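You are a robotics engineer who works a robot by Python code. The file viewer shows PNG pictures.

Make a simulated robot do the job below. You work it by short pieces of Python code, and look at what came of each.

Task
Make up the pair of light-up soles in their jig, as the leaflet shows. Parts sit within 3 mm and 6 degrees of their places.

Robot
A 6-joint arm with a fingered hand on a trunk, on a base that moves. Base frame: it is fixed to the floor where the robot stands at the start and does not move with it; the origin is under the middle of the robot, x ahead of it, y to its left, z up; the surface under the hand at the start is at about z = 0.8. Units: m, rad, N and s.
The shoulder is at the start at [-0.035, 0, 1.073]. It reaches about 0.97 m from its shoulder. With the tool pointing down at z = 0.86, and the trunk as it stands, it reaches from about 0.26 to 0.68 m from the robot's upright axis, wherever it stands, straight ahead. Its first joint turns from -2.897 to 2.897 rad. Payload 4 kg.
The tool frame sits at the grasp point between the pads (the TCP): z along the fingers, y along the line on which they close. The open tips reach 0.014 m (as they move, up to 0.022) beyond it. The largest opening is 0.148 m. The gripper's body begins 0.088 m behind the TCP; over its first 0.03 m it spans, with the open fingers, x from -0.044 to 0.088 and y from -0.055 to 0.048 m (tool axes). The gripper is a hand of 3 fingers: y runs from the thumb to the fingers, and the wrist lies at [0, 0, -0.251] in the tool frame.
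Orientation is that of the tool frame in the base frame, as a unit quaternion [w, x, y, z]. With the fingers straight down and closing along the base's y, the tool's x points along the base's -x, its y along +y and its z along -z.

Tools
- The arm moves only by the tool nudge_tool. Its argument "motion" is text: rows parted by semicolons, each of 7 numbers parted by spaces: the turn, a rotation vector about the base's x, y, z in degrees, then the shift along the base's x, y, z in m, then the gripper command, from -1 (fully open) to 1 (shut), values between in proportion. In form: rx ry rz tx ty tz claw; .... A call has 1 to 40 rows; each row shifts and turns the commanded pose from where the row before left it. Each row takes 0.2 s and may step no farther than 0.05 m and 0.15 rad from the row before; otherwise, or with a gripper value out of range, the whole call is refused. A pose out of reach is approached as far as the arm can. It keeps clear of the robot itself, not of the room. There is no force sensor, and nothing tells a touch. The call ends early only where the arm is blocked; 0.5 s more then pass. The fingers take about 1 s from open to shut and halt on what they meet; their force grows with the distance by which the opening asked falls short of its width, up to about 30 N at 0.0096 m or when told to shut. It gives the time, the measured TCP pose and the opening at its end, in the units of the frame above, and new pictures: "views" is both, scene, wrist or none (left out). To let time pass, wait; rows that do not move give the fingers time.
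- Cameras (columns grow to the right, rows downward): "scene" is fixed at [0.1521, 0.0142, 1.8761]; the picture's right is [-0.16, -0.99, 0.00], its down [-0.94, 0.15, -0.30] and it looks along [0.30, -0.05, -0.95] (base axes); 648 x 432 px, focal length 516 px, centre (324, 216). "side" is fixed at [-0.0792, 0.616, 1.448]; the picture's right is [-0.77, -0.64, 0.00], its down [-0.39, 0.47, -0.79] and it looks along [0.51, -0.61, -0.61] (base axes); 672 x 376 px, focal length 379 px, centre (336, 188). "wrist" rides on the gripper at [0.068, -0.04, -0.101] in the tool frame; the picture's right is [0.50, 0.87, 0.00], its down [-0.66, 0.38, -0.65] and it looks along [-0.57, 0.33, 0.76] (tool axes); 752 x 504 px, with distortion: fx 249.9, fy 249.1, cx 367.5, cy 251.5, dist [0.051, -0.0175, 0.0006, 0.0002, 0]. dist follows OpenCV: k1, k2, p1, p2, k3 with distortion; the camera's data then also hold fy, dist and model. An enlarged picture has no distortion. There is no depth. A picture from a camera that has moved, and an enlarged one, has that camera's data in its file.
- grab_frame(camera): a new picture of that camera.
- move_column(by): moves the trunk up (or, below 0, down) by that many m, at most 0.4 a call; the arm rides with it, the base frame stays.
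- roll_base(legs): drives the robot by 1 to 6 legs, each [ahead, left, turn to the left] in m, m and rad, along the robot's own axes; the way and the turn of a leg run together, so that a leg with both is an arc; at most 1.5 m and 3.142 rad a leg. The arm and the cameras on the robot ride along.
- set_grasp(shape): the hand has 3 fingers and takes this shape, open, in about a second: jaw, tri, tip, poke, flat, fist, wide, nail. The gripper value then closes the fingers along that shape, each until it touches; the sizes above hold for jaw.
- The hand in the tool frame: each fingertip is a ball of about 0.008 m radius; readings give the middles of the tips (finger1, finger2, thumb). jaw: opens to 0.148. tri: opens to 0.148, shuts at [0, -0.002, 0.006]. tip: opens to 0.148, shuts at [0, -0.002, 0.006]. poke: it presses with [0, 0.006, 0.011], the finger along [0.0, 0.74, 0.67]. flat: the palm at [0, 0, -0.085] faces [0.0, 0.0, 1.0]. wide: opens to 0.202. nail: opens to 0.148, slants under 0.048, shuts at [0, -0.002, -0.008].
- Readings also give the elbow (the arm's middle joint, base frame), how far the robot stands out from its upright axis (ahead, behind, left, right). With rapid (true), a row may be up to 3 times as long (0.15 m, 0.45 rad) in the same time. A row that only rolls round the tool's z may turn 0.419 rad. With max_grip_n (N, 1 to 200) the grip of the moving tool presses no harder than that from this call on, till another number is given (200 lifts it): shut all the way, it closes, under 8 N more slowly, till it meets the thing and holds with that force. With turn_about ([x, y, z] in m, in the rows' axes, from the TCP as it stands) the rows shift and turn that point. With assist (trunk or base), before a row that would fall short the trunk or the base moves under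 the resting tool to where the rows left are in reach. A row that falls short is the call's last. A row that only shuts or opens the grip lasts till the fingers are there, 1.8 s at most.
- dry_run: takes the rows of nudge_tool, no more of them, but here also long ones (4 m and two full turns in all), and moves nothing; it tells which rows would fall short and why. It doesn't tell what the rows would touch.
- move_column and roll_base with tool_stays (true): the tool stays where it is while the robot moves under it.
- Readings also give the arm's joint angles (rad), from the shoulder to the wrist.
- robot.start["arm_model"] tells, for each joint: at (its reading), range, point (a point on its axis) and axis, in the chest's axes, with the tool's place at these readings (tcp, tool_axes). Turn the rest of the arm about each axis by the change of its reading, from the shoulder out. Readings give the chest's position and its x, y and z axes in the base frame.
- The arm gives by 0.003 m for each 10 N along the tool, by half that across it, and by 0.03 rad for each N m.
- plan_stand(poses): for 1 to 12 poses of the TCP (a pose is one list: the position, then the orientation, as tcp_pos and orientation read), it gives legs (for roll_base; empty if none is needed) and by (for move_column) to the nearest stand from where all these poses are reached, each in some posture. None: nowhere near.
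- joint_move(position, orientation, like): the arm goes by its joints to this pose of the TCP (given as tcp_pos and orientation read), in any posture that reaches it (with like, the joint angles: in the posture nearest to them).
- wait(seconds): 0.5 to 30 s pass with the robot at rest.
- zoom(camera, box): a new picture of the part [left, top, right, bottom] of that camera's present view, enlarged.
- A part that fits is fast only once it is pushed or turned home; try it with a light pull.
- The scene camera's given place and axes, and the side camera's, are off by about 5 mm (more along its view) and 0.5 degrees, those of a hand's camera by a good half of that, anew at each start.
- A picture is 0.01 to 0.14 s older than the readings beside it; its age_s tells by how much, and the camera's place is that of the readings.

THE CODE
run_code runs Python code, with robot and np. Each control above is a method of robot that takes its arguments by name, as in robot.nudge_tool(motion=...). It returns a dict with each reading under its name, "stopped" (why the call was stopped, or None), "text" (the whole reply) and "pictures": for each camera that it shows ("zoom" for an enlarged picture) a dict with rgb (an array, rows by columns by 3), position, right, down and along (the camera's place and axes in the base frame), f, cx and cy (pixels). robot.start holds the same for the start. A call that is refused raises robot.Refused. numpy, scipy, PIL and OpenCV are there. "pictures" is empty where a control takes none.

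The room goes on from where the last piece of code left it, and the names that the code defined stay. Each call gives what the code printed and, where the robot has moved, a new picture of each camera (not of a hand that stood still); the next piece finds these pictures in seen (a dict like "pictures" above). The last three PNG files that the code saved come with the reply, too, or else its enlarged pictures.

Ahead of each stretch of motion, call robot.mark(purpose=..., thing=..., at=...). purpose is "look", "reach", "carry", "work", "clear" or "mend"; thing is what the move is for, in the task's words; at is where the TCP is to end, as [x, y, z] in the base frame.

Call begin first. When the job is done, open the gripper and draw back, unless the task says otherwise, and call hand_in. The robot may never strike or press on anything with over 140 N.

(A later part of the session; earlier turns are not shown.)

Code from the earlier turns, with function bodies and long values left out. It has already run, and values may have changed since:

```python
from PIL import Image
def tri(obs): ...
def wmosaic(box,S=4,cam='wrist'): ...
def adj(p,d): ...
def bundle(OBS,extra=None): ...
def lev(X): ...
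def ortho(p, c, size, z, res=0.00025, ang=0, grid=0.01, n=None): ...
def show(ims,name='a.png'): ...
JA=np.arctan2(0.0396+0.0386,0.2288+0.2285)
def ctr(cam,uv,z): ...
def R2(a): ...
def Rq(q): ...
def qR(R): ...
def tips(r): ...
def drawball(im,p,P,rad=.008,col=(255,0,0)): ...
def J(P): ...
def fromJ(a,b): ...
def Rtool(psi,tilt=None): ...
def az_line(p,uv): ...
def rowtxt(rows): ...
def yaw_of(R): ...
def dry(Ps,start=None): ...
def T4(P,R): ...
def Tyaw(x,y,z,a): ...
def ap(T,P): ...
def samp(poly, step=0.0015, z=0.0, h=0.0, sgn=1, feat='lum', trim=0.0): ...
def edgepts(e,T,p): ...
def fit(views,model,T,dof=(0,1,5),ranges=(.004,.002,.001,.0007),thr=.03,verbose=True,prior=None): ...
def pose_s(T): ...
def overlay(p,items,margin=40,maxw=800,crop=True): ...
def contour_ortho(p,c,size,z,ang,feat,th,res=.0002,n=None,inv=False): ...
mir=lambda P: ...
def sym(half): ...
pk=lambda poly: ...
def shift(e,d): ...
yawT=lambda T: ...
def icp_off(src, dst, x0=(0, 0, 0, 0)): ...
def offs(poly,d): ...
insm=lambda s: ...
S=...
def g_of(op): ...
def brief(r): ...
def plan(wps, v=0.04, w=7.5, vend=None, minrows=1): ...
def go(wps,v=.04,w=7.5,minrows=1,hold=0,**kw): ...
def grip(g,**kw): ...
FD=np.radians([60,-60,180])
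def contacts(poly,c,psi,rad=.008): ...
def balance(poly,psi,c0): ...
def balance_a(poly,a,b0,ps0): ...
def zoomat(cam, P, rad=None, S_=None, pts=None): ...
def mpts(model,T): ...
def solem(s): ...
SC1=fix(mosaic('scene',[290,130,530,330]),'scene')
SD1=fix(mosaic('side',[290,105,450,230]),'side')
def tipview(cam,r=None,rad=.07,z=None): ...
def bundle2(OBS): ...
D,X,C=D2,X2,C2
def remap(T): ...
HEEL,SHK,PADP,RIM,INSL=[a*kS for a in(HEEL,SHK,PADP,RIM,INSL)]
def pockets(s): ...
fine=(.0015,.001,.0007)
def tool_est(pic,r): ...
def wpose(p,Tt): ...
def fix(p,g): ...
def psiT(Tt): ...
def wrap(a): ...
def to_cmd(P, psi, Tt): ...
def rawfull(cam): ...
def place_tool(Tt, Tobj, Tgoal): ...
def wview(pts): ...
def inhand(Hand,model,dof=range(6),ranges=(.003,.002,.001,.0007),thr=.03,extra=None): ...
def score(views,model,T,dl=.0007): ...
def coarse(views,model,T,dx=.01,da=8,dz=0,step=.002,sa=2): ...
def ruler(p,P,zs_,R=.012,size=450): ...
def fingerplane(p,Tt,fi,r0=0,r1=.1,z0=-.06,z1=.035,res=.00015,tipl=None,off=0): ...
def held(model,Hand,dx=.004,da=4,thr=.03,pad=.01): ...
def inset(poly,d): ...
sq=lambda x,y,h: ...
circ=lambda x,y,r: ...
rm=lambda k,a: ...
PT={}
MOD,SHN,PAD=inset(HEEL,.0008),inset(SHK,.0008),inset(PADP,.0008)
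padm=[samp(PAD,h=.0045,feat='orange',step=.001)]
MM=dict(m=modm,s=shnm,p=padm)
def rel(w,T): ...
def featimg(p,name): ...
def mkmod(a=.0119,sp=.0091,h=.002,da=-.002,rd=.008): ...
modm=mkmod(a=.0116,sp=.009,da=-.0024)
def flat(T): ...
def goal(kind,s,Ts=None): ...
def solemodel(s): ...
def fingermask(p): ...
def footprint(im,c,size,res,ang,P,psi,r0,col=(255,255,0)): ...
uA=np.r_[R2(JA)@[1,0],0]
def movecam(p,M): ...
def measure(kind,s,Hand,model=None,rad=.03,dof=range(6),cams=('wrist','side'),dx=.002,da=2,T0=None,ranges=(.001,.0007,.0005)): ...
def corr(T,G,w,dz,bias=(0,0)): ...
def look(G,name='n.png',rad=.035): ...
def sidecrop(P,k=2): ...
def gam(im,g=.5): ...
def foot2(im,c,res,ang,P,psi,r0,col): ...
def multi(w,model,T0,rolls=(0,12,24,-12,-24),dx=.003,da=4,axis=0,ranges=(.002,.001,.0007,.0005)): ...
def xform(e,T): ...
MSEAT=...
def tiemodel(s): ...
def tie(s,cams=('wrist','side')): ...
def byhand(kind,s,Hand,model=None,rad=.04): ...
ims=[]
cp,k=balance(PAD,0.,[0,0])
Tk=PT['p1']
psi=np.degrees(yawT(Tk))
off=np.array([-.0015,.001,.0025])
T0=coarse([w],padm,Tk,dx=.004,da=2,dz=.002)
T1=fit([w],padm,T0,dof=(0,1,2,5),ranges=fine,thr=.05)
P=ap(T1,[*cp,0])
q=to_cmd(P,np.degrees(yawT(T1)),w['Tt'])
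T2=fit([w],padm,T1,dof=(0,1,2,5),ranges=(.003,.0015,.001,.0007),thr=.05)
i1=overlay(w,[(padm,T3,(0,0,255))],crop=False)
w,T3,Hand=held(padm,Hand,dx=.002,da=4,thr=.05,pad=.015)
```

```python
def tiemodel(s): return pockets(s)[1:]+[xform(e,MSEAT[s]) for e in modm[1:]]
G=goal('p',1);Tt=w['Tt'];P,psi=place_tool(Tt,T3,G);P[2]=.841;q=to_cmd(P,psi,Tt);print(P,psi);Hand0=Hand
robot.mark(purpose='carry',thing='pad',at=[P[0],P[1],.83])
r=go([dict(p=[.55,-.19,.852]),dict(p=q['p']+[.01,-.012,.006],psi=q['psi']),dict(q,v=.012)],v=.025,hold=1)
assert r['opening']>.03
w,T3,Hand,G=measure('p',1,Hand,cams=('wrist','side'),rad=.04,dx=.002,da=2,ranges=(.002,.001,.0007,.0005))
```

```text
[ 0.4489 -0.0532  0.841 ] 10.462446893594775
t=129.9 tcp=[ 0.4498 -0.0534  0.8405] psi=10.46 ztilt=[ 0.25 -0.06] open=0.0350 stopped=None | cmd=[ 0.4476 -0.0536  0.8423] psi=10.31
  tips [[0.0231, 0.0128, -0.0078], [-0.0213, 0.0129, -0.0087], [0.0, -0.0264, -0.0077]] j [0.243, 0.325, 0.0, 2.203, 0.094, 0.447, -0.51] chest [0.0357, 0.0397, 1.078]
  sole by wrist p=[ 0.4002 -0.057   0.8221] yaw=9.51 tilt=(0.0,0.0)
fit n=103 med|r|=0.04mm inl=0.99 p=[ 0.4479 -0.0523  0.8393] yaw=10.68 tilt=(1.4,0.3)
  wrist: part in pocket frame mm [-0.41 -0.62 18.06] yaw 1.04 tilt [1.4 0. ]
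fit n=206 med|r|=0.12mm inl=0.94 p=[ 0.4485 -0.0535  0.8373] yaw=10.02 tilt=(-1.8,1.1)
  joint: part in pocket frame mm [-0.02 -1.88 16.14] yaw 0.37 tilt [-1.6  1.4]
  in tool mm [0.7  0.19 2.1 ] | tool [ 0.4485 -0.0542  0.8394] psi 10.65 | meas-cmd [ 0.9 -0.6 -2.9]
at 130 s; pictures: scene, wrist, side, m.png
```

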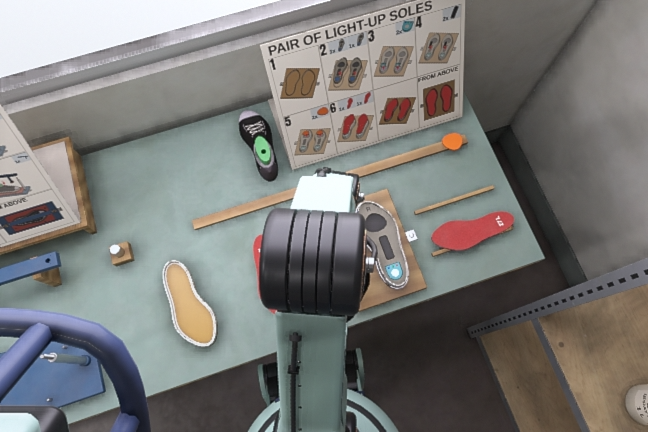

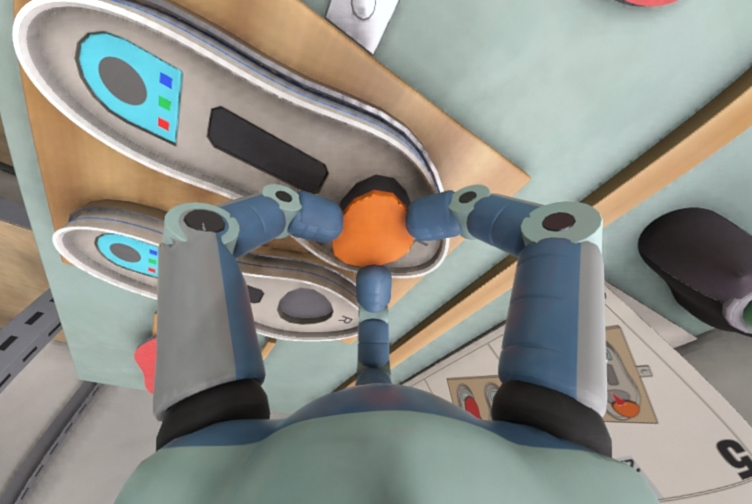

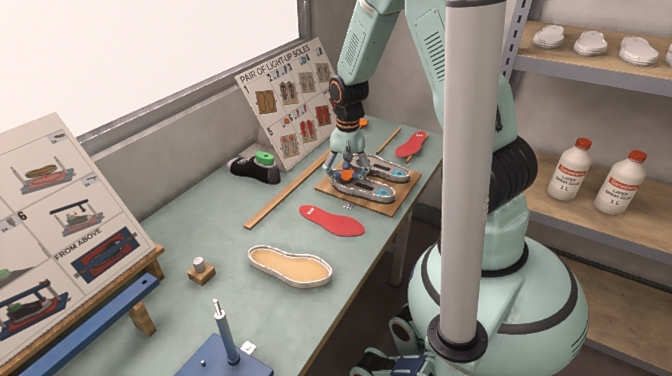

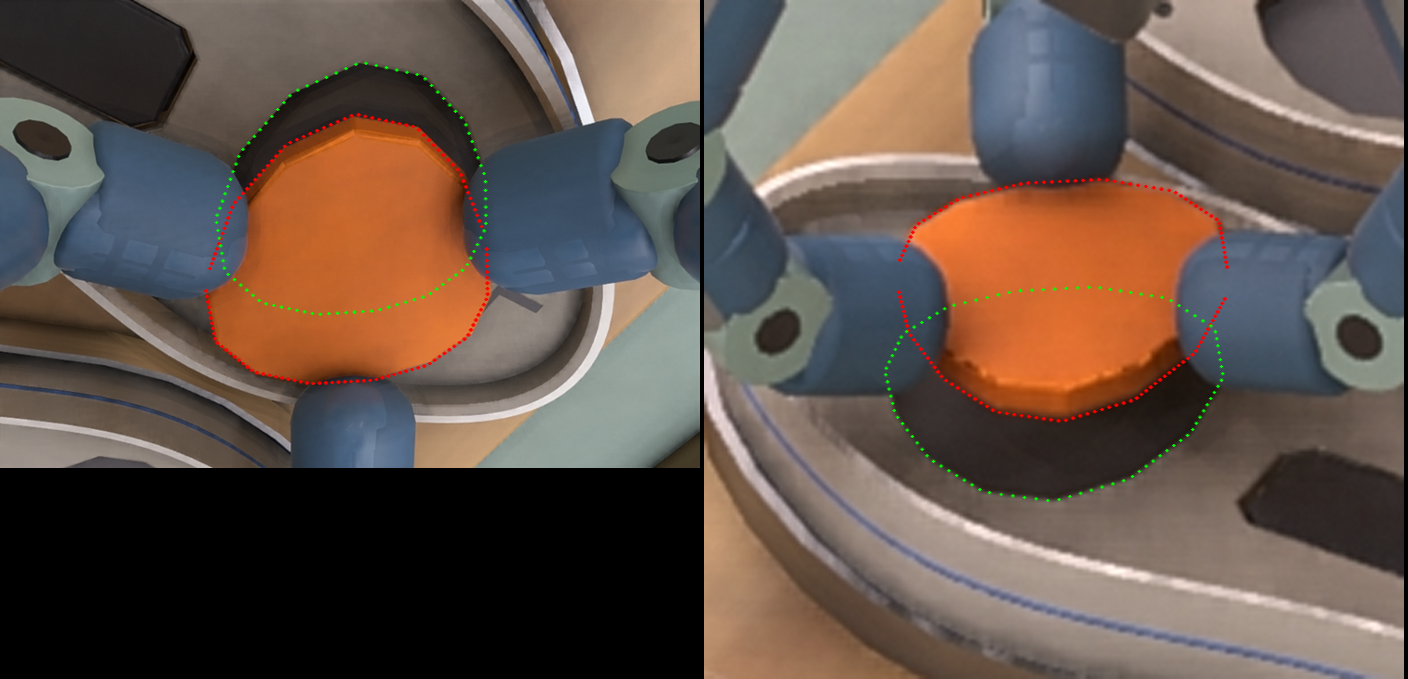

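```python
import io,contextlib
def cost(V,model,T,dof):
    b=io.StringIO()
    with contextlib.redirect_stdout(b): T2=fit(V,model,T,dof=dof,ranges=(.001,.0007,.0005),thr=.05)
    return b.getvalue().strip(),T2
for h in(.004,.0045,.005,.0055):
    for d in(.0005,.0007,.0009):
        m=[samp(inset(PADP,d),z=-.0003,h=h-.0006,feat='orange',step=.001)]
        a=[cost([C['SC'],C['SD'],SC1,SD1],m,PT[k],(0,1,2,5))[0].split()[2] for k in('p1','p2')]
        s_,T=cost([w],m,w['Tt']@Hand0,range(6));E=np.linalg.inv(G)@T
        print(h,d,a,s_.split()[2:4],np.round(E[:3,3]*1000,2),np.round(np.degrees([yawT(E),*E[:2,2]]),1))
```

```text
0.004 0.0005 ['med|r|=0.17mm', 'med|r|=0.16mm'] ['med|r|=0.05mm', 'inl=0.98'] [-0.04 -1.17 16.98] [1.2 0.7 1.1]
0.004 0.0007 ['med|r|=0.23mm', 'med|r|=0.27mm'] ['med|r|=0.05mm', 'inl=0.98'] [-0.45 -0.56 17.96] [1.2 0.7 1. ]
0.004 0.0009 ['med|r|=0.26mm', 'med|r|=0.33mm'] ['med|r|=0.05mm', 'inl=0.98'] [-0.84  0.03 18.9 ] [1.2 0.7 0.9]
0.0045 0.0005 ['med|r|=0.15mm', 'med|r|=0.14mm'] ['med|r|=0.04mm', 'inl=0.98'] [ 0.06 -1.31 16.98] [1.1 1.1 0.7]
0.0045 0.0007 ['med|r|=0.19mm', 'med|r|=0.23mm'] ['med|r|=0.05mm', 'inl=0.98'] [-0.34 -0.72 17.92] [1.1 1.  0.6]
0.0045 0.0009 ['med|r|=0.28mm', 'med|r|=0.30mm'] ['med|r|=0.05mm', 'inl=0.98'] [-0.73 -0.14 18.85] [1.2 1.  0.5]
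0.005 0.0005 ['med|r|=0.18mm', 'med|r|=0.14mm'] ['med|r|=0.04mm', 'inl=0.97'] [ 0.17 -1.49 16.94] [1.  1.4 0.3]
0.005 0.0007 ['med|r|=0.16mm', 'med|r|=0.19mm'] ['med|r|=0.05mm', 'inl=0.96'] [-0.22 -0.9  17.87] [1.  1.3 0.2]
0.005 0.0009 ['med|r|=0.23mm', 'med|r|=0.30mm'] ['med|r|=0.05mm', 'inl=1.00'] [-0.62 -0.29 18.84] [1.1 1.3 0. ]
0.0055 0.0005 ['med|r|=0.15mm', 'med|r|=0.14mm'] ['med|r|=0.04mm', 'inl=0.98'] [ 0.3  -1.67 16.87] [ 0.9  1.7 -0.1]
0.0055 0.0007 ['med|r|=0.15mm', 'med|r|=0.14mm'] ['med|r|=0.05mm', 'inl=0.99'] [-0.1  -1.08 17.83] [ 1.   1.7 -0.2]
0.0055 0.0009 ['med|r|=0.18mm', 'med|r|=0.22mm'] ['med|r|=0.05mm', 'inl=0.99'] [-0.5  -0.48 18.78] [ 1.   1.7 -0.4]
at 130 s; pictures: none, as the robot has not moved
```

```python
PAD=inset(PADP,.0007);padm=[samp(PAD,z=-.0003,h=.0046,feat='orange',step=.001)];MM['p']=padm
T3=fit([w],padm,w['Tt']@Hand0,dof=range(6),ranges=(.001,.0007,.0005),thr=.05);Hand=rel(w,T3)
r=go([corr(T3,G,w,.8295-w['Tt'][2,3])],v=.003,hold=1)
w,T3,Hand,G=measure('p',1,Hand,cams=('wrist',),rad=.04,dx=0)
E=np.linalg.inv(G)@T3
if np.linalg.norm(E[:2,3])<.0007:
    robot.mark(purpose='clear',thing='pad',at=list(S['p']+[0,0,.03]))
    r=grip(g_of(.043));look(G,rad=.04)
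```

```text
fit n=105 med|r|=0.04mm inl=0.99 p=[ 0.4482 -0.0526  0.8391] yaw=10.66 tilt=(1.5,0.3)
  in tool mm [1.63 0.05 0.35] | tool [ 0.4485 -0.0542  0.8394] psi 10.65 | meas-cmd [ 0.9 -0.6 -2.9]
t=131.4 tcp=[ 0.449  -0.0514  0.8308] psi=9.49 ztilt=[0.16 0.01] open=0.0350 stopped=None | cmd=[ 0.4475 -0.0526  0.8324] psi=9.30
  tips [[0.0231, 0.0128, -0.0078], [-0.0213, 0.0129, -0.0087], [0.0, -0.0264, -0.0077]] j [0.241, 0.347, 0.0, 2.206, 0.101, 0.422, -0.494] chest [0.0356, 0.0396, 1.078]
  sole by wrist p=[ 0.4002 -0.0563  0.8222] yaw=9.55 tilt=(0.0,0.0)
fit n=107 med|r|=0.04mm inl=0.96 p=[ 0.4476 -0.0515  0.8291] yaw=9.54 tilt=(1.1,0.3)
  wrist: part in pocket frame mm [-0.64  0.25  7.94] yaw -0.10 tilt [1.2 0.1]
  in tool mm [1.65 0.03 0.48] | tool [ 0.4478 -0.0531  0.8296] psi 9.61 | meas-cmd [ 0.3 -0.5 -2.8]
t=132.7 tcp=[ 0.4489 -0.0516  0.8312] psi=9.49 ztilt=[0.16 0.01] open=0.0419 stopped=None | cmd=[ 0.4475 -0.0526  0.8324] psi=9.30
  tips [[0.0257, 0.0153, -0.0078], [-0.0237, 0.0157, -0.0077], [0.0, -0.0298, -0.0079]] j [0.241, 0.346, 0.0, 2.206, 0.101, 0.422, -0.496] chest [0.0356, 0.0396, 1.078]
at 133 s; pictures: scene, wrist, side, m.png, n.png
```

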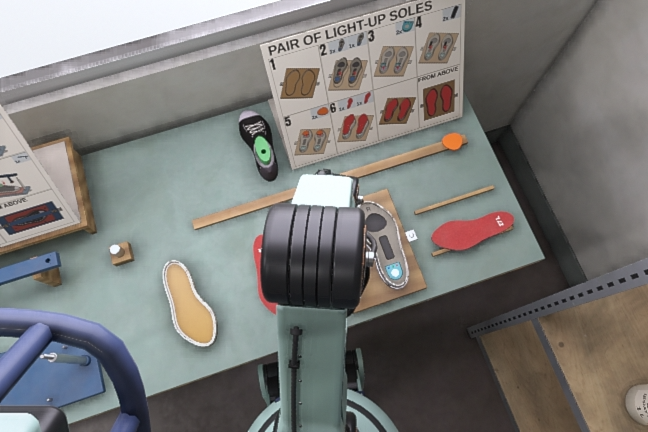

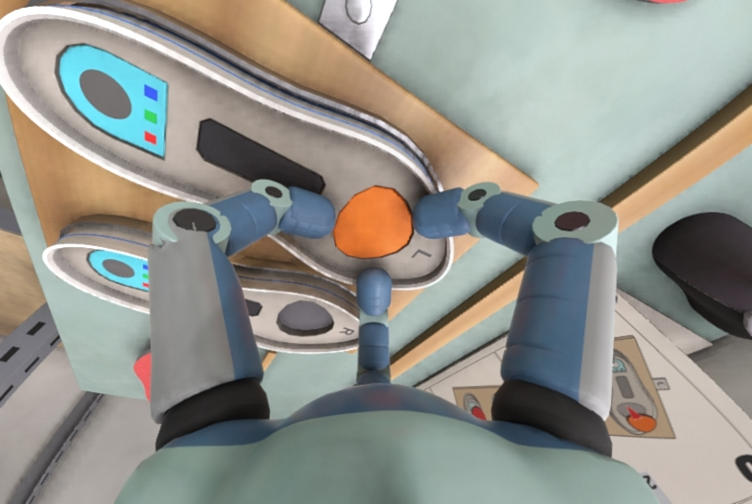

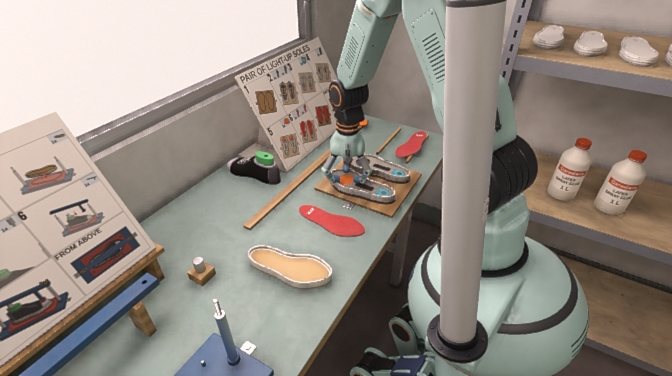

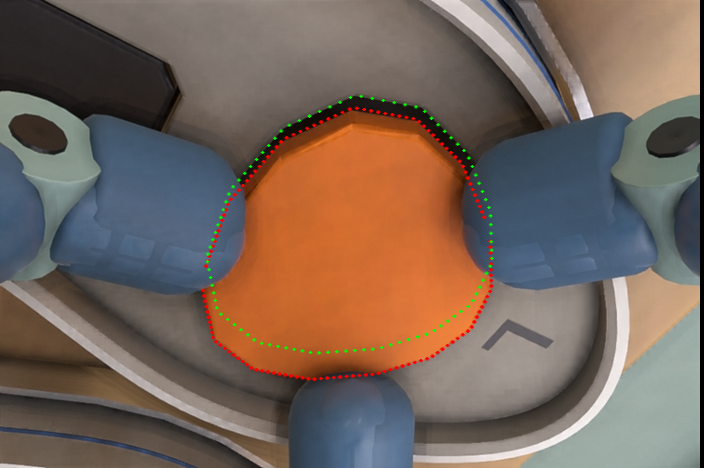

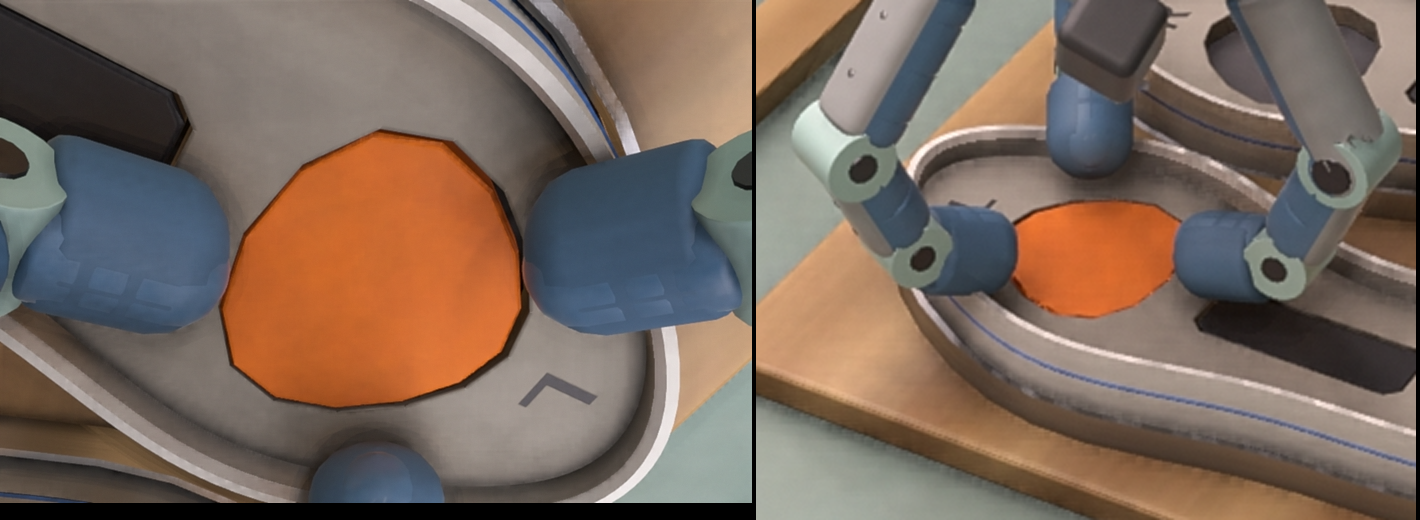

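```python
padt=[samp(PAD,z=-.0004,feat='orange',step=.001)]
w,Tseat,_,G=measure('p',1,Hand,model=padt,T0=G,cams=('wrist',),rad=.04)
Tk=PT['p2'].copy();Tk[:3,3]+=[0,.003,.002];P=ap(Tk,[*cp,0])-.001*uA;psi=wrap(np.degrees(yawT(Tk))-120);print(P,psi)
robot.mark(purpose='reach',thing='pad',at=[P[0],P[1],.812])
off=np.array([-.001,-.001,.002])
r=go([dict(d=[0,0,.02],v=.018),dict(p=[.53,-.22,.875],psi=40,g=g_of(.045)),dict(p=[P[0]-.018,P[1]+.008,.85],psi=psi),dict(p=[P[0],P[1],.831]+off,v=.015)],v=.04,w=8,hold=1)
w=zoomat('wrist',Tk[:3,3],.045);T0=coarse([w],padm,Tk,dx=.004,da=2,dz=.002);T1=fit([w],padm,T0,dof=(0,1,2,5),ranges=fine,thr=.05);rel(w,T1);print(pose_s(Tk))
show([overlay(w,[(padm,T1,(0,0,255))],crop=False),sidecrop(T1[:3,3]+[.02,0,.03])],'c.png')
```

```text
sole by wrist p=[ 0.4001 -0.0563  0.8224] yaw=9.58 tilt=(0.0,0.0)
fit n=138 med|r|=0.05mm inl=0.98 p=[ 0.4474 -0.0511  0.8225] yaw=9.41 tilt=(0.2,1.4)
  wrist: part in pocket frame mm [-0.75  0.65  1.32] yaw -0.23 tilt [0.4 1.3]
  in tool mm [ 2.29 -0.1   7.24] | tool [ 0.4479 -0.0533  0.8298] psi 9.59 | meas-cmd [ 0.3 -0.7 -2.6]
[ 0.6295 -0.3641  0.8118] 68.8313727947484
t=136.1 tcp=[ 0.6288 -0.3641  0.831 ] psi=69.02 ztilt=[-0.34  0.06] open=0.0466 stopped=None | cmd=[ 0.6285 -0.3651  0.833 ] psi=68.83
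  tips [[0.0269, 0.0155, -0.0076], [-0.0257, 0.0149, -0.0087], [0.0, -0.0298, -0.0079]] j [0.628, 1.045, 0.0, 0.78, 0.105, 1.183, -1.866] chest [0.0357, 0.0396, 1.078]
fit n=138 med|r|=0.09mm inl=0.95 p=[ 0.6302 -0.3635  0.8116] yaw=-169.57 tilt=(0.0,0.0)
  in tool mm [-1.13  0.28 19.47] | tool [ 0.6291 -0.3634  0.831 ] psi 69.01 | meas-cmd [ 0.7  1.8 -2. ]
p=[ 0.6301 -0.364   0.8118] yaw=-171.17 tilt=(0.0,0.0)
at 136 s; pictures: scene, wrist, side, m.png, c.png
```

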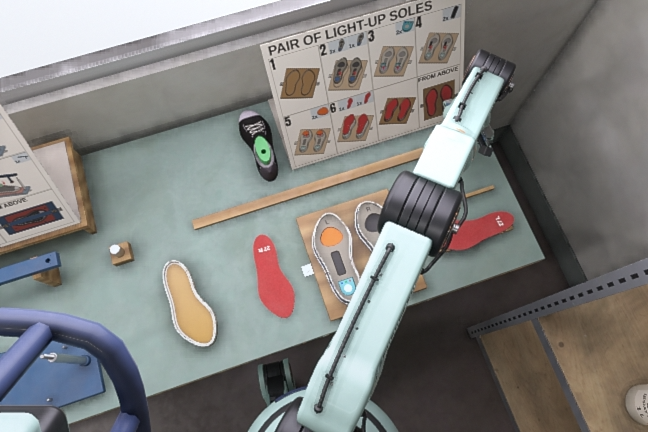

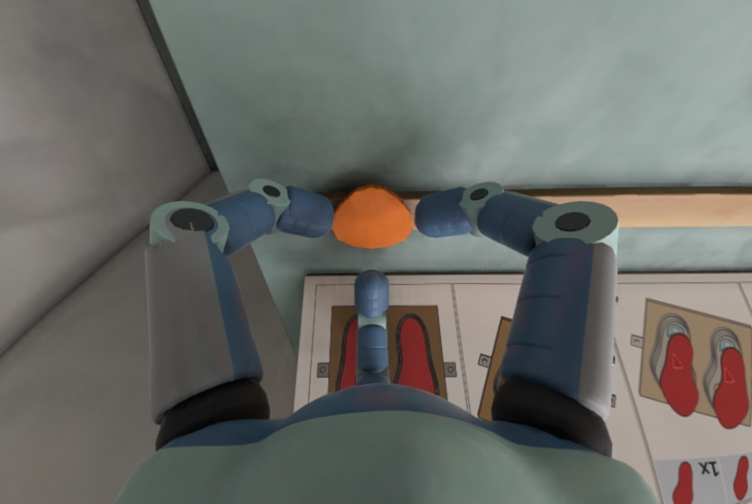

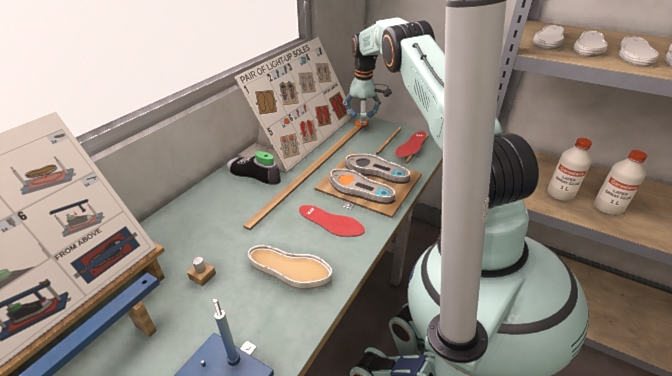

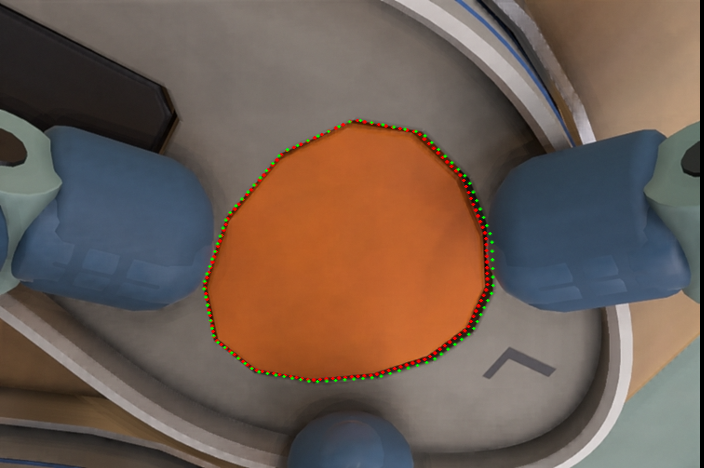

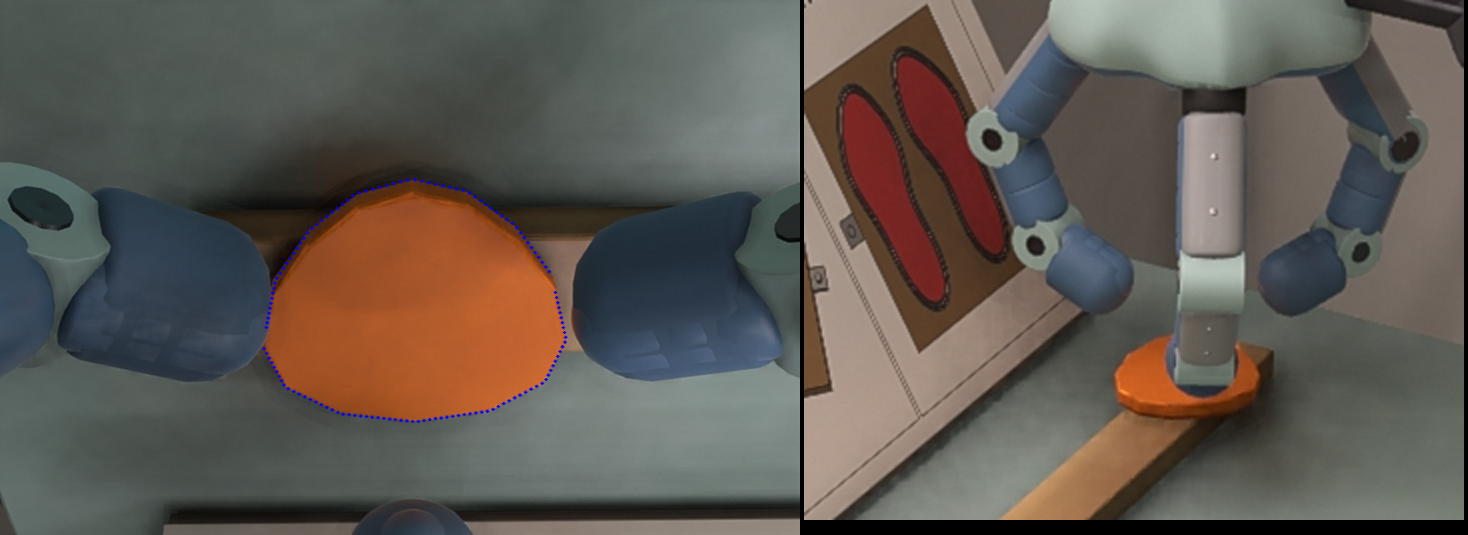

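```python
import inspect
w=zoomat('wrist',T1[:3,3],.04)
T1=fit([w],padt if 'padt' in globals() else padm,T1,dof=(0,1,2,5),ranges=(.001,.0007,.0005),thr=.05);H=rel(w,T1)
print(len(padm),len(padt),[ (e['feat'],e['h'],e['sgn']) for e in padm],[ (e['feat'],e['h'],e['sgn']) for e in padt])
show([overlay(w,[(padt,T1,(255,0,0))],crop=False,maxw=752),sidecrop(T1[:3,3])],'a.png')
```

```text
fit n=131 med|r|=0.05mm inl=0.93 p=[ 0.6293 -0.3637  0.8127] yaw=-170.16 tilt=(0.0,0.0)
  in tool mm [-0.35 -0.25 18.34] | tool [ 0.6291 -0.3634  0.831 ] psi 69.01 | meas-cmd [ 0.7  1.8 -2. ]
1 1 [('orange', 0.0046, 1)] [('orange', 0.0, 1)]
at 136 s; pictures: a.png
```

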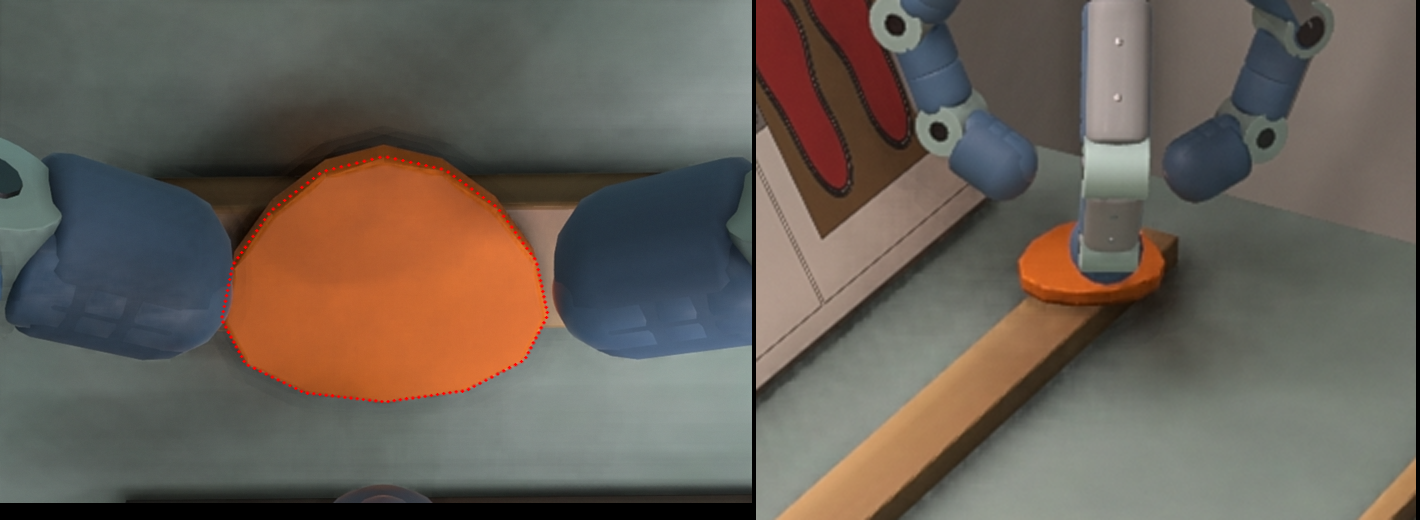

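```python
T1=Tyaw(0.6302,-0.3635,0.8116,np.radians(-169.6)) if False else T1
T1=fit([w],padm,T1,dof=(0,1,2,5),ranges=(.0015,.001,.0007,.0005),thr=.05);H=rel(w,T1)
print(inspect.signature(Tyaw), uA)
P=ap(T1,[*cp,0])-0.0007*np.r_[uA[:2],0];P[2]=min(T1[2,3],.8118)-.0002
q=to_cmd(P,wrap(np.degrees(yawT(T1))-120),w['Tt']);print(P,q)
```

```text
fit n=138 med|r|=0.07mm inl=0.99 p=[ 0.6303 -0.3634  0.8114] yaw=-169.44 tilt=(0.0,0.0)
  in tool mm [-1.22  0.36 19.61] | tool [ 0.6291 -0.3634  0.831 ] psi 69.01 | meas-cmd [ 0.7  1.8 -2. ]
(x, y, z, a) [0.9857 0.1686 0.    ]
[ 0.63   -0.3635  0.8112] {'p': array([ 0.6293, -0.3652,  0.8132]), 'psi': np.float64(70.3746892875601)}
at 136 s; pictures: none, as the robot has not moved
```

```python
robot.mark(purpose='reach',thing='second orange pad',at=[float(v) for v in P])
r=go([q],v=.007,hold=1)
w=zoomat('wrist',T1[:3,3],.04);T1b=fit([w],padm,T1,dof=(0,1,2,5),ranges=(.0015,.001,.0007,.0005),thr=.05);H=rel(w,T1b)
show([overlay(w,[(padm,T1b,(255,0,0))],crop=False,maxw=752),sidecrop(T1[:3,3])],'a.png')
```

```text
t=137.3 tcp=[ 0.6303 -0.3641  0.8119] psi=70.30 ztilt=[0. 0.] open=0.0466 stopped=None | cmd=[ 0.6293 -0.3652  0.8132] psi=70.37
  tips [[0.0269, 0.0155, -0.0076], [-0.0257, 0.0149, -0.0087], [0.0, -0.0298, -0.0079]] j [0.627, 1.073, 0.0, 0.782, 0.11, 1.15, -1.894] chest [0.0356, 0.0397, 1.078]
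fit n=138 med|r|=0.07mm inl=0.97 p=[ 0.6302 -0.3645  0.8126] yaw=-170.01 tilt=(0.0,0.0)
  in tool mm [-0.13  0.25 -0.58] | tool [ 0.63   -0.3647  0.812 ] psi 70.35 | meas-cmd [ 0.7  0.5 -1.2]
at 137 s; pictures: scene, wrist, side, a.png
```

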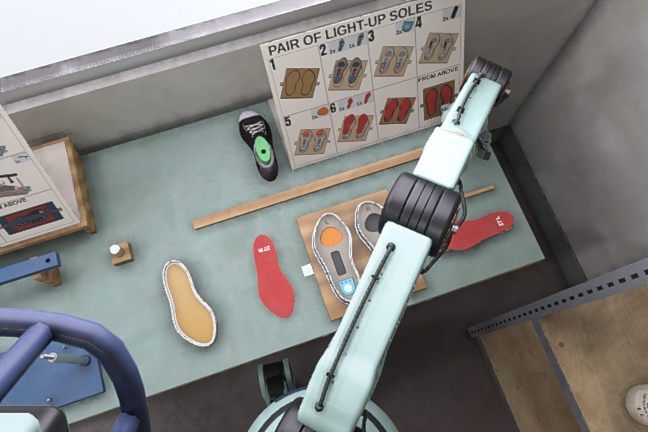

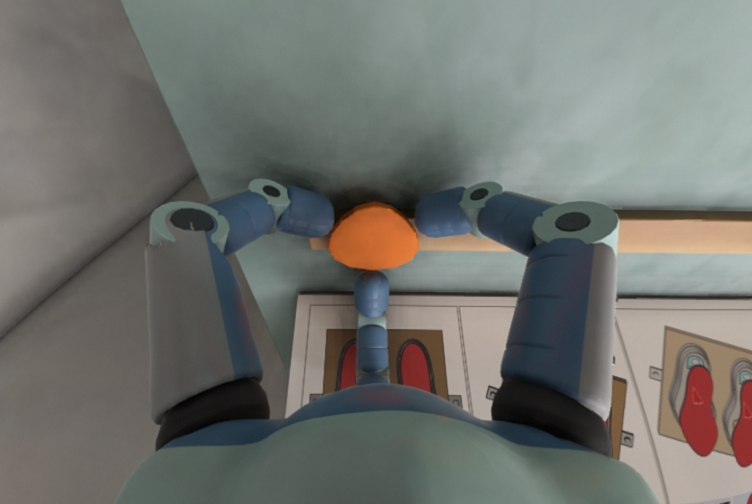

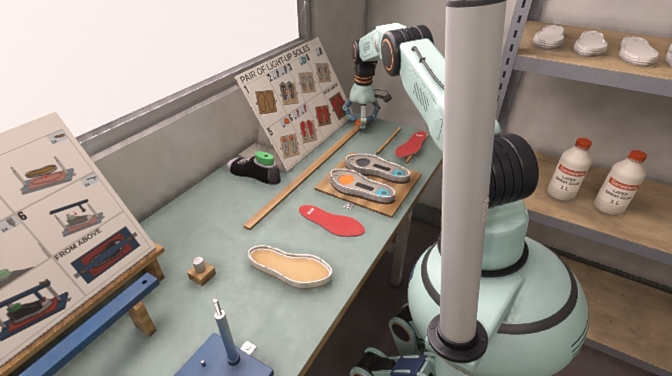

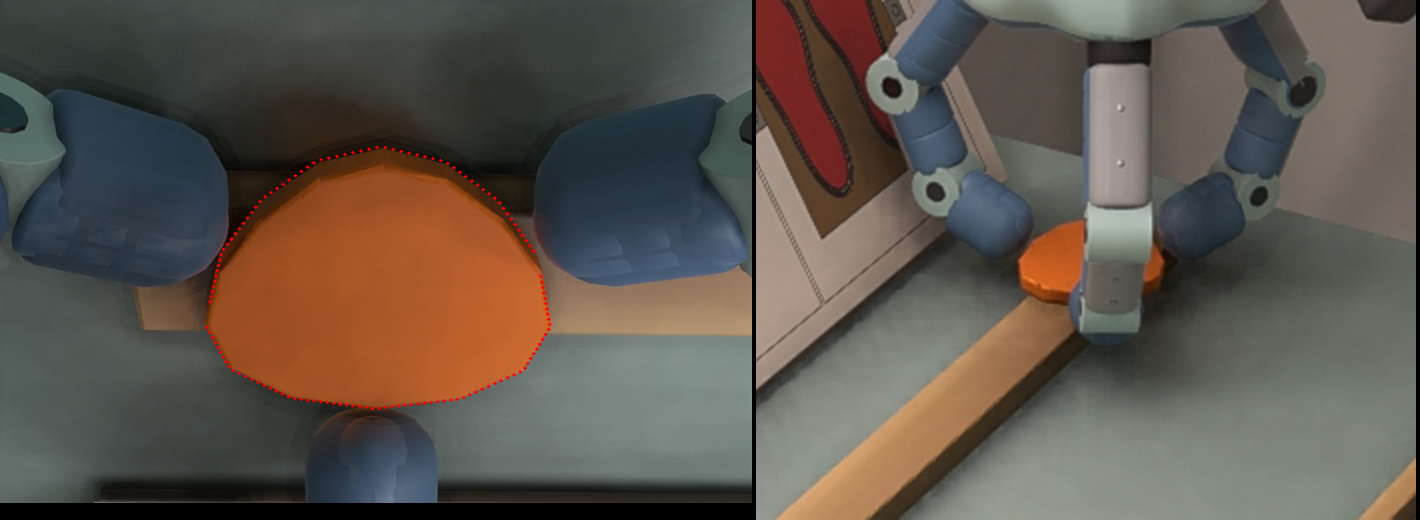

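```python
r=grip(1,max_grip_n=5)
w=zoomat('wrist',T1b[:3,3],.04);T2=fit([w],padm,T1b,dof=range(6),ranges=(.002,.001,.0007,.0005),thr=.05);H=rel(w,T2)
im1=overlay(w,[(padm,T2,(255,0,0))],crop=False,maxw=700)
G=goal('p',-1)
ok=0.02<r['opening']<0.042 and abs(H[2,3])<.003
print(ok)
if ok:
    robot.mark(purpose='carry',thing='second orange pad',at=[float(G[0,3]),float(G[1,3]),.8295])
    r=go([dict(d=[0,0,.024])],v=.008)
    w,T2,Hand=held(padm,H,dx=.002,da=3);rel(w,T2)
    show([im1,overlay(w,[(padm,T2,(255,0,0))],crop=False,maxw=700)],'a.png')
else: show([im1],'a.png')
```

```text
t=138.5 tcp=[ 0.6304 -0.3638  0.8124] psi=70.30 ztilt=[0.02 0.11] open=0.0359 stopped=None | cmd=[ 0.6293 -0.3652  0.8132] psi=70.37
  tips [[0.0222, 0.0122, -0.0078], [-0.0222, 0.0119, -0.0075], [-0.0006, -0.0268, -0.0088]] j [0.627, 1.072, 0.0, 0.782, 0.11, 1.15, -1.894] chest [0.0356, 0.0397, 1.078]
fit n=103 med|r|=0.04mm inl=0.97 p=[ 0.6293 -0.3651  0.8127] yaw=-170.94 tilt=(1.0,0.2)
  in tool mm [ 0.53 -0.85 -0.12] | tool [ 0.6301 -0.3645  0.8125] psi 70.34 | meas-cmd [ 0.8  0.8 -0.6]
True
t=140.0 tcp=[ 0.6296 -0.3647  0.8361] psi=70.30 ztilt=[0. 0.] open=0.0358 stopped=None | cmd=[ 0.6293 -0.3652  0.8372] psi=70.37
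  tips [[0.0222, 0.0122, -0.0078], [-0.0222, 0.0119, -0.0075], [-0.0001, -0.0261, -0.0086]] j [0.63, 1.038, 0.0, 0.784, 0.108, 1.183, -1.894] chest [0.0356, 0.0396, 1.078]
fit n=103 med|r|=0.05mm inl=0.94 p=[ 0.6289 -0.3653  0.8357] yaw=-171.09 tilt=(1.4,0.9)
  moved in hand mm [-0.5 -0.1 -0.5] deg [ 0.6 -0.4 -0.2]
  in tool mm [ 0.19 -0.5   0.37] | tool [ 0.6293 -0.3648  0.8361] psi 70.37 | meas-cmd [-0.1  0.4 -1.1]
at 140 s; pictures: scene, wrist, side, a.png
```

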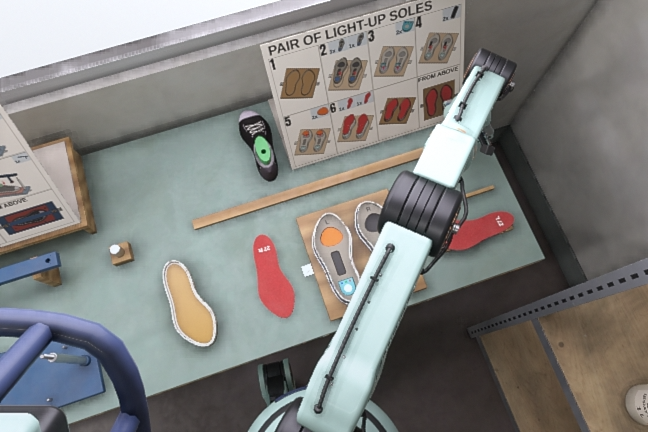

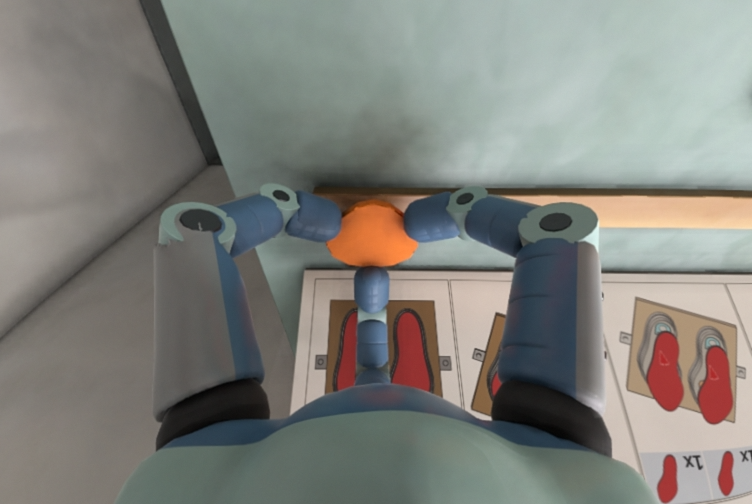

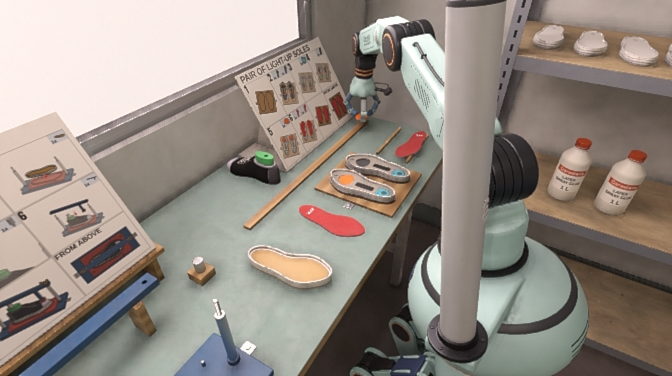

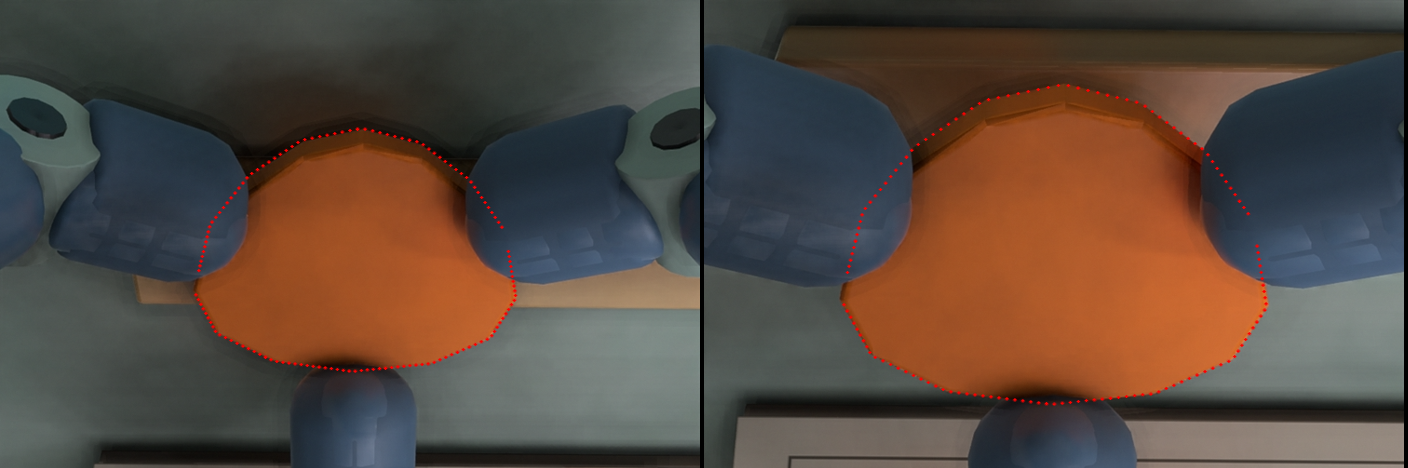

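```python
Pg,psg=place_tool(w['Tt'],T2,G);psg=psiT(w['Tt'])+(((psg-psiT(w['Tt']))%360)-360);Pg[2]=.841
print(Pg,psg,G[:3,3])
p0=S['p'].copy();ps0=S['psi'];pe=Pg+np.array([0,0,.0015]);pse=ps0+(psg-psiT(w['Tt']))
wps=[dict(p=p0+(pe-p0)*.25+[-.01,0,.018],psi=ps0+(pse-ps0)*.25),dict(p=p0+(pe-p0)*.8+[0,0,.016],psi=ps0+(pse-ps0)*.8),dict(p=pe,psi=pse)]
rows,_=plan(wps,.02,7);print(len(rows));d=robot.dry_run(motion=rowtxt(rows[:40]));print(d['text'][:400])
```

```text
[ 0.4634 -0.1513  0.841 ] -109.50399820352726 [ 0.4637 -0.1509  0.821 ]
28
every row is in reach
fingertips at the last pose, as now bent (base frame): [[0.481, -0.17, 0.849], [0.439, -0.155, 0.849], [0.473, -0.127, 0.85]]
at 140 s; pictures: scene, wrist, side
```

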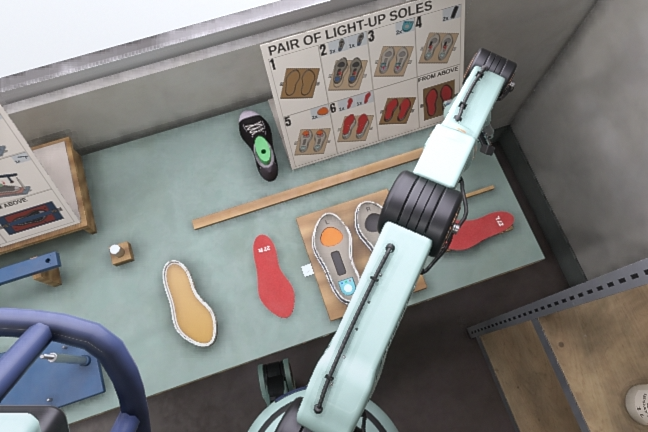

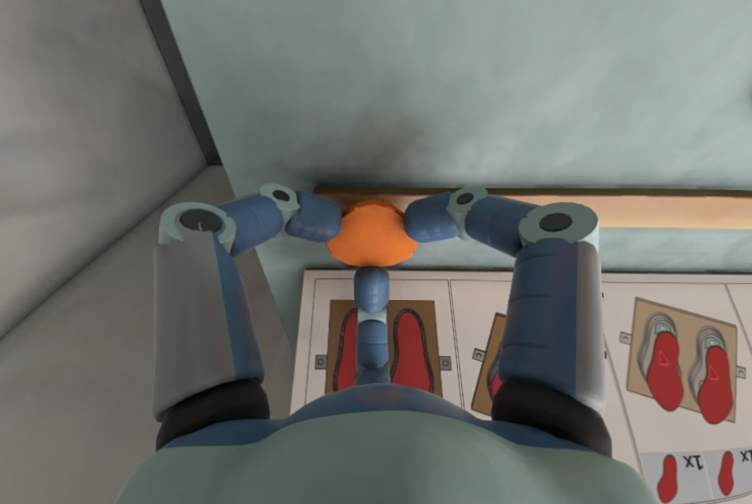

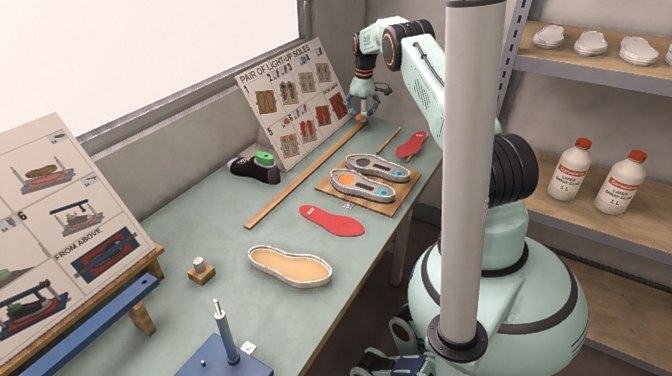

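```python
r=go(wps,v=.02,w=7,hold=1)
w,T3,Hand,G=measure('p',-1,Hand,cams=('wrist',),rad=.04)
```

```text
t=146.2 tcp=[ 0.464  -0.1521  0.8403] psi=-109.45 ztilt=[ 0.21 -0.15] open=0.0353 stopped=None | cmd=[ 0.4634 -0.1513  0.8425] psi=-109.50
  tips [[0.0213, 0.0134, -0.0078], [-0.0222, 0.0119, -0.0075], [-0.0001, -0.0261, -0.0086]] j [0.457, 0.412, 0.0, 2.04, 0.147, 0.539, 1.333] chest [0.0356, 0.0396, 1.078]
  sole by wrist p=[ 0.4176 -0.1596  0.824 ] yaw=8.68 tilt=(0.0,0.0)
fit n=101 med|r|=0.03mm inl=0.99 p=[ 0.4624 -0.1526  0.837 ] yaw=9.53 tilt=(-2.1,-1.6)
  wrist: part in pocket frame mm [-1.61 -1.55 15.96] yaw 0.49 tilt [-2.3 -1.3]
  in tool mm [ 0.5  -0.5   0.27] | tool [ 0.4617 -0.153   0.8372] psi -109.08 | meas-cmd [-1.6 -1.7 -5.3]
at 146 s; pictures: scene, wrist, side, m.png
```

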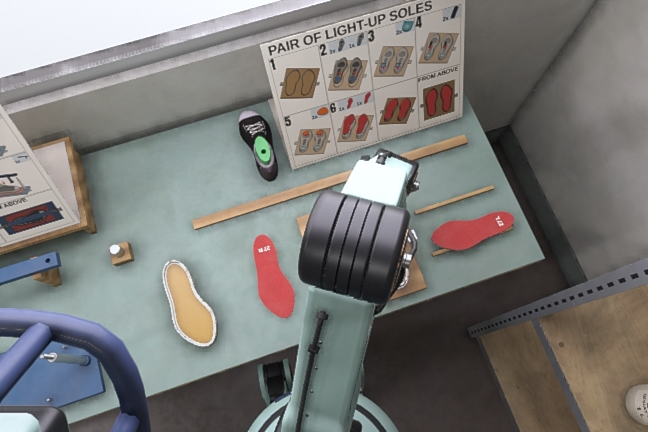

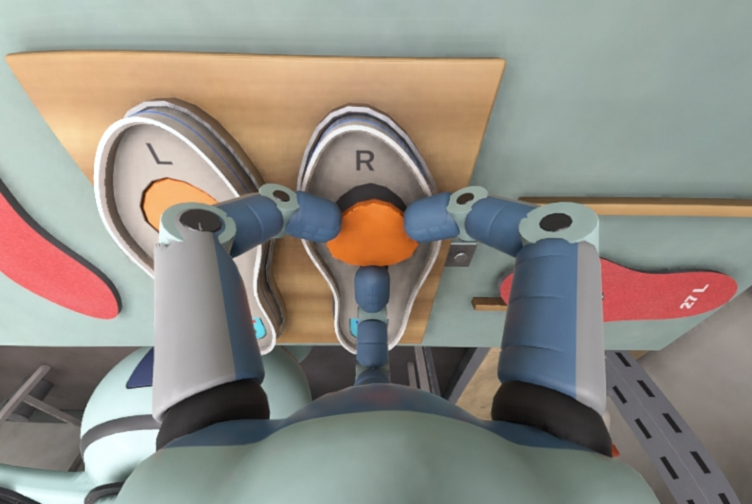

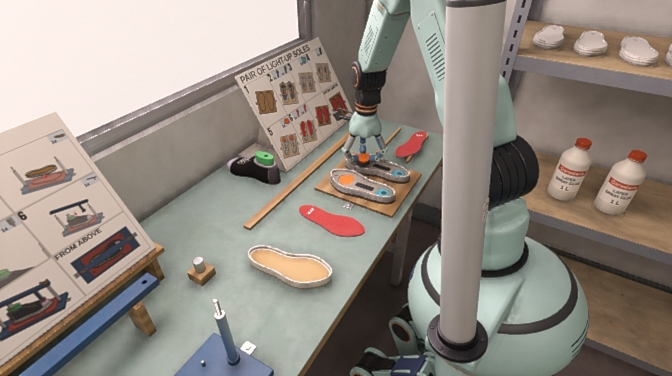

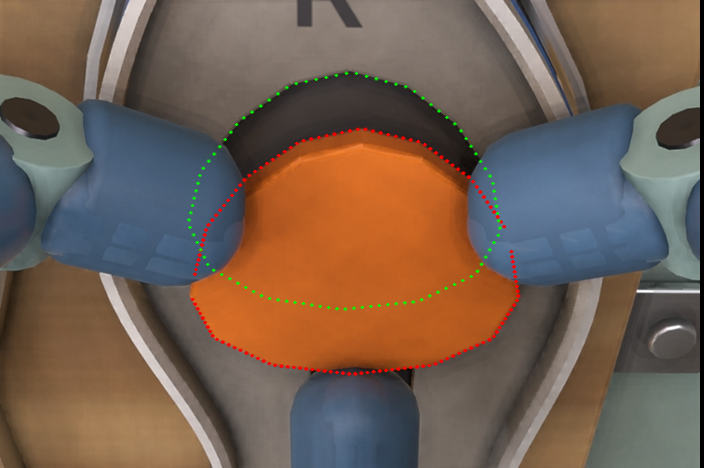

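```python
r=go([corr(T3,G,w,.8295-w['Tt'][2,3])],v=.003,hold=1)
w,T3,Hand,G=measure('p',-1,Hand,cams=('wrist',),rad=.04)
```

```text
t=147.0 tcp=[ 0.4661 -0.1496  0.8336] psi=-109.92 ztilt=[ 0.11 -0.02] open=0.0353 stopped=None | cmd=[ 0.4647 -0.1495  0.8348] psi=-109.99
  tips [[0.0213, 0.0134, -0.0078], [-0.0222, 0.0119, -0.0075], [-0.0001, -0.0261, -0.0086]] j [0.449, 0.429, 0.0, 2.039, 0.148, 0.524, 1.347] chest [0.0357, 0.0397, 1.078]
  sole by wrist p=[ 0.4166 -0.1589  0.8222] yaw=9.19 tilt=(0.0,0.0)
fit n=101 med|r|=0.04mm inl=1.00 p=[ 0.4651 -0.1508  0.8319] yaw=8.11 tilt=(-2.3,-1.4)
  wrist: part in pocket frame mm [ 1.38 -0.14 10.93] yaw -0.92 tilt [-2.5 -1. ]
  in tool mm [ 0.36 -0.45  0.18] | tool [ 0.4646 -0.1511  0.8321] psi -110.11 | meas-cmd [-0.1 -1.6 -2.6]
at 147 s; pictures: scene, wrist, side, m.png
```

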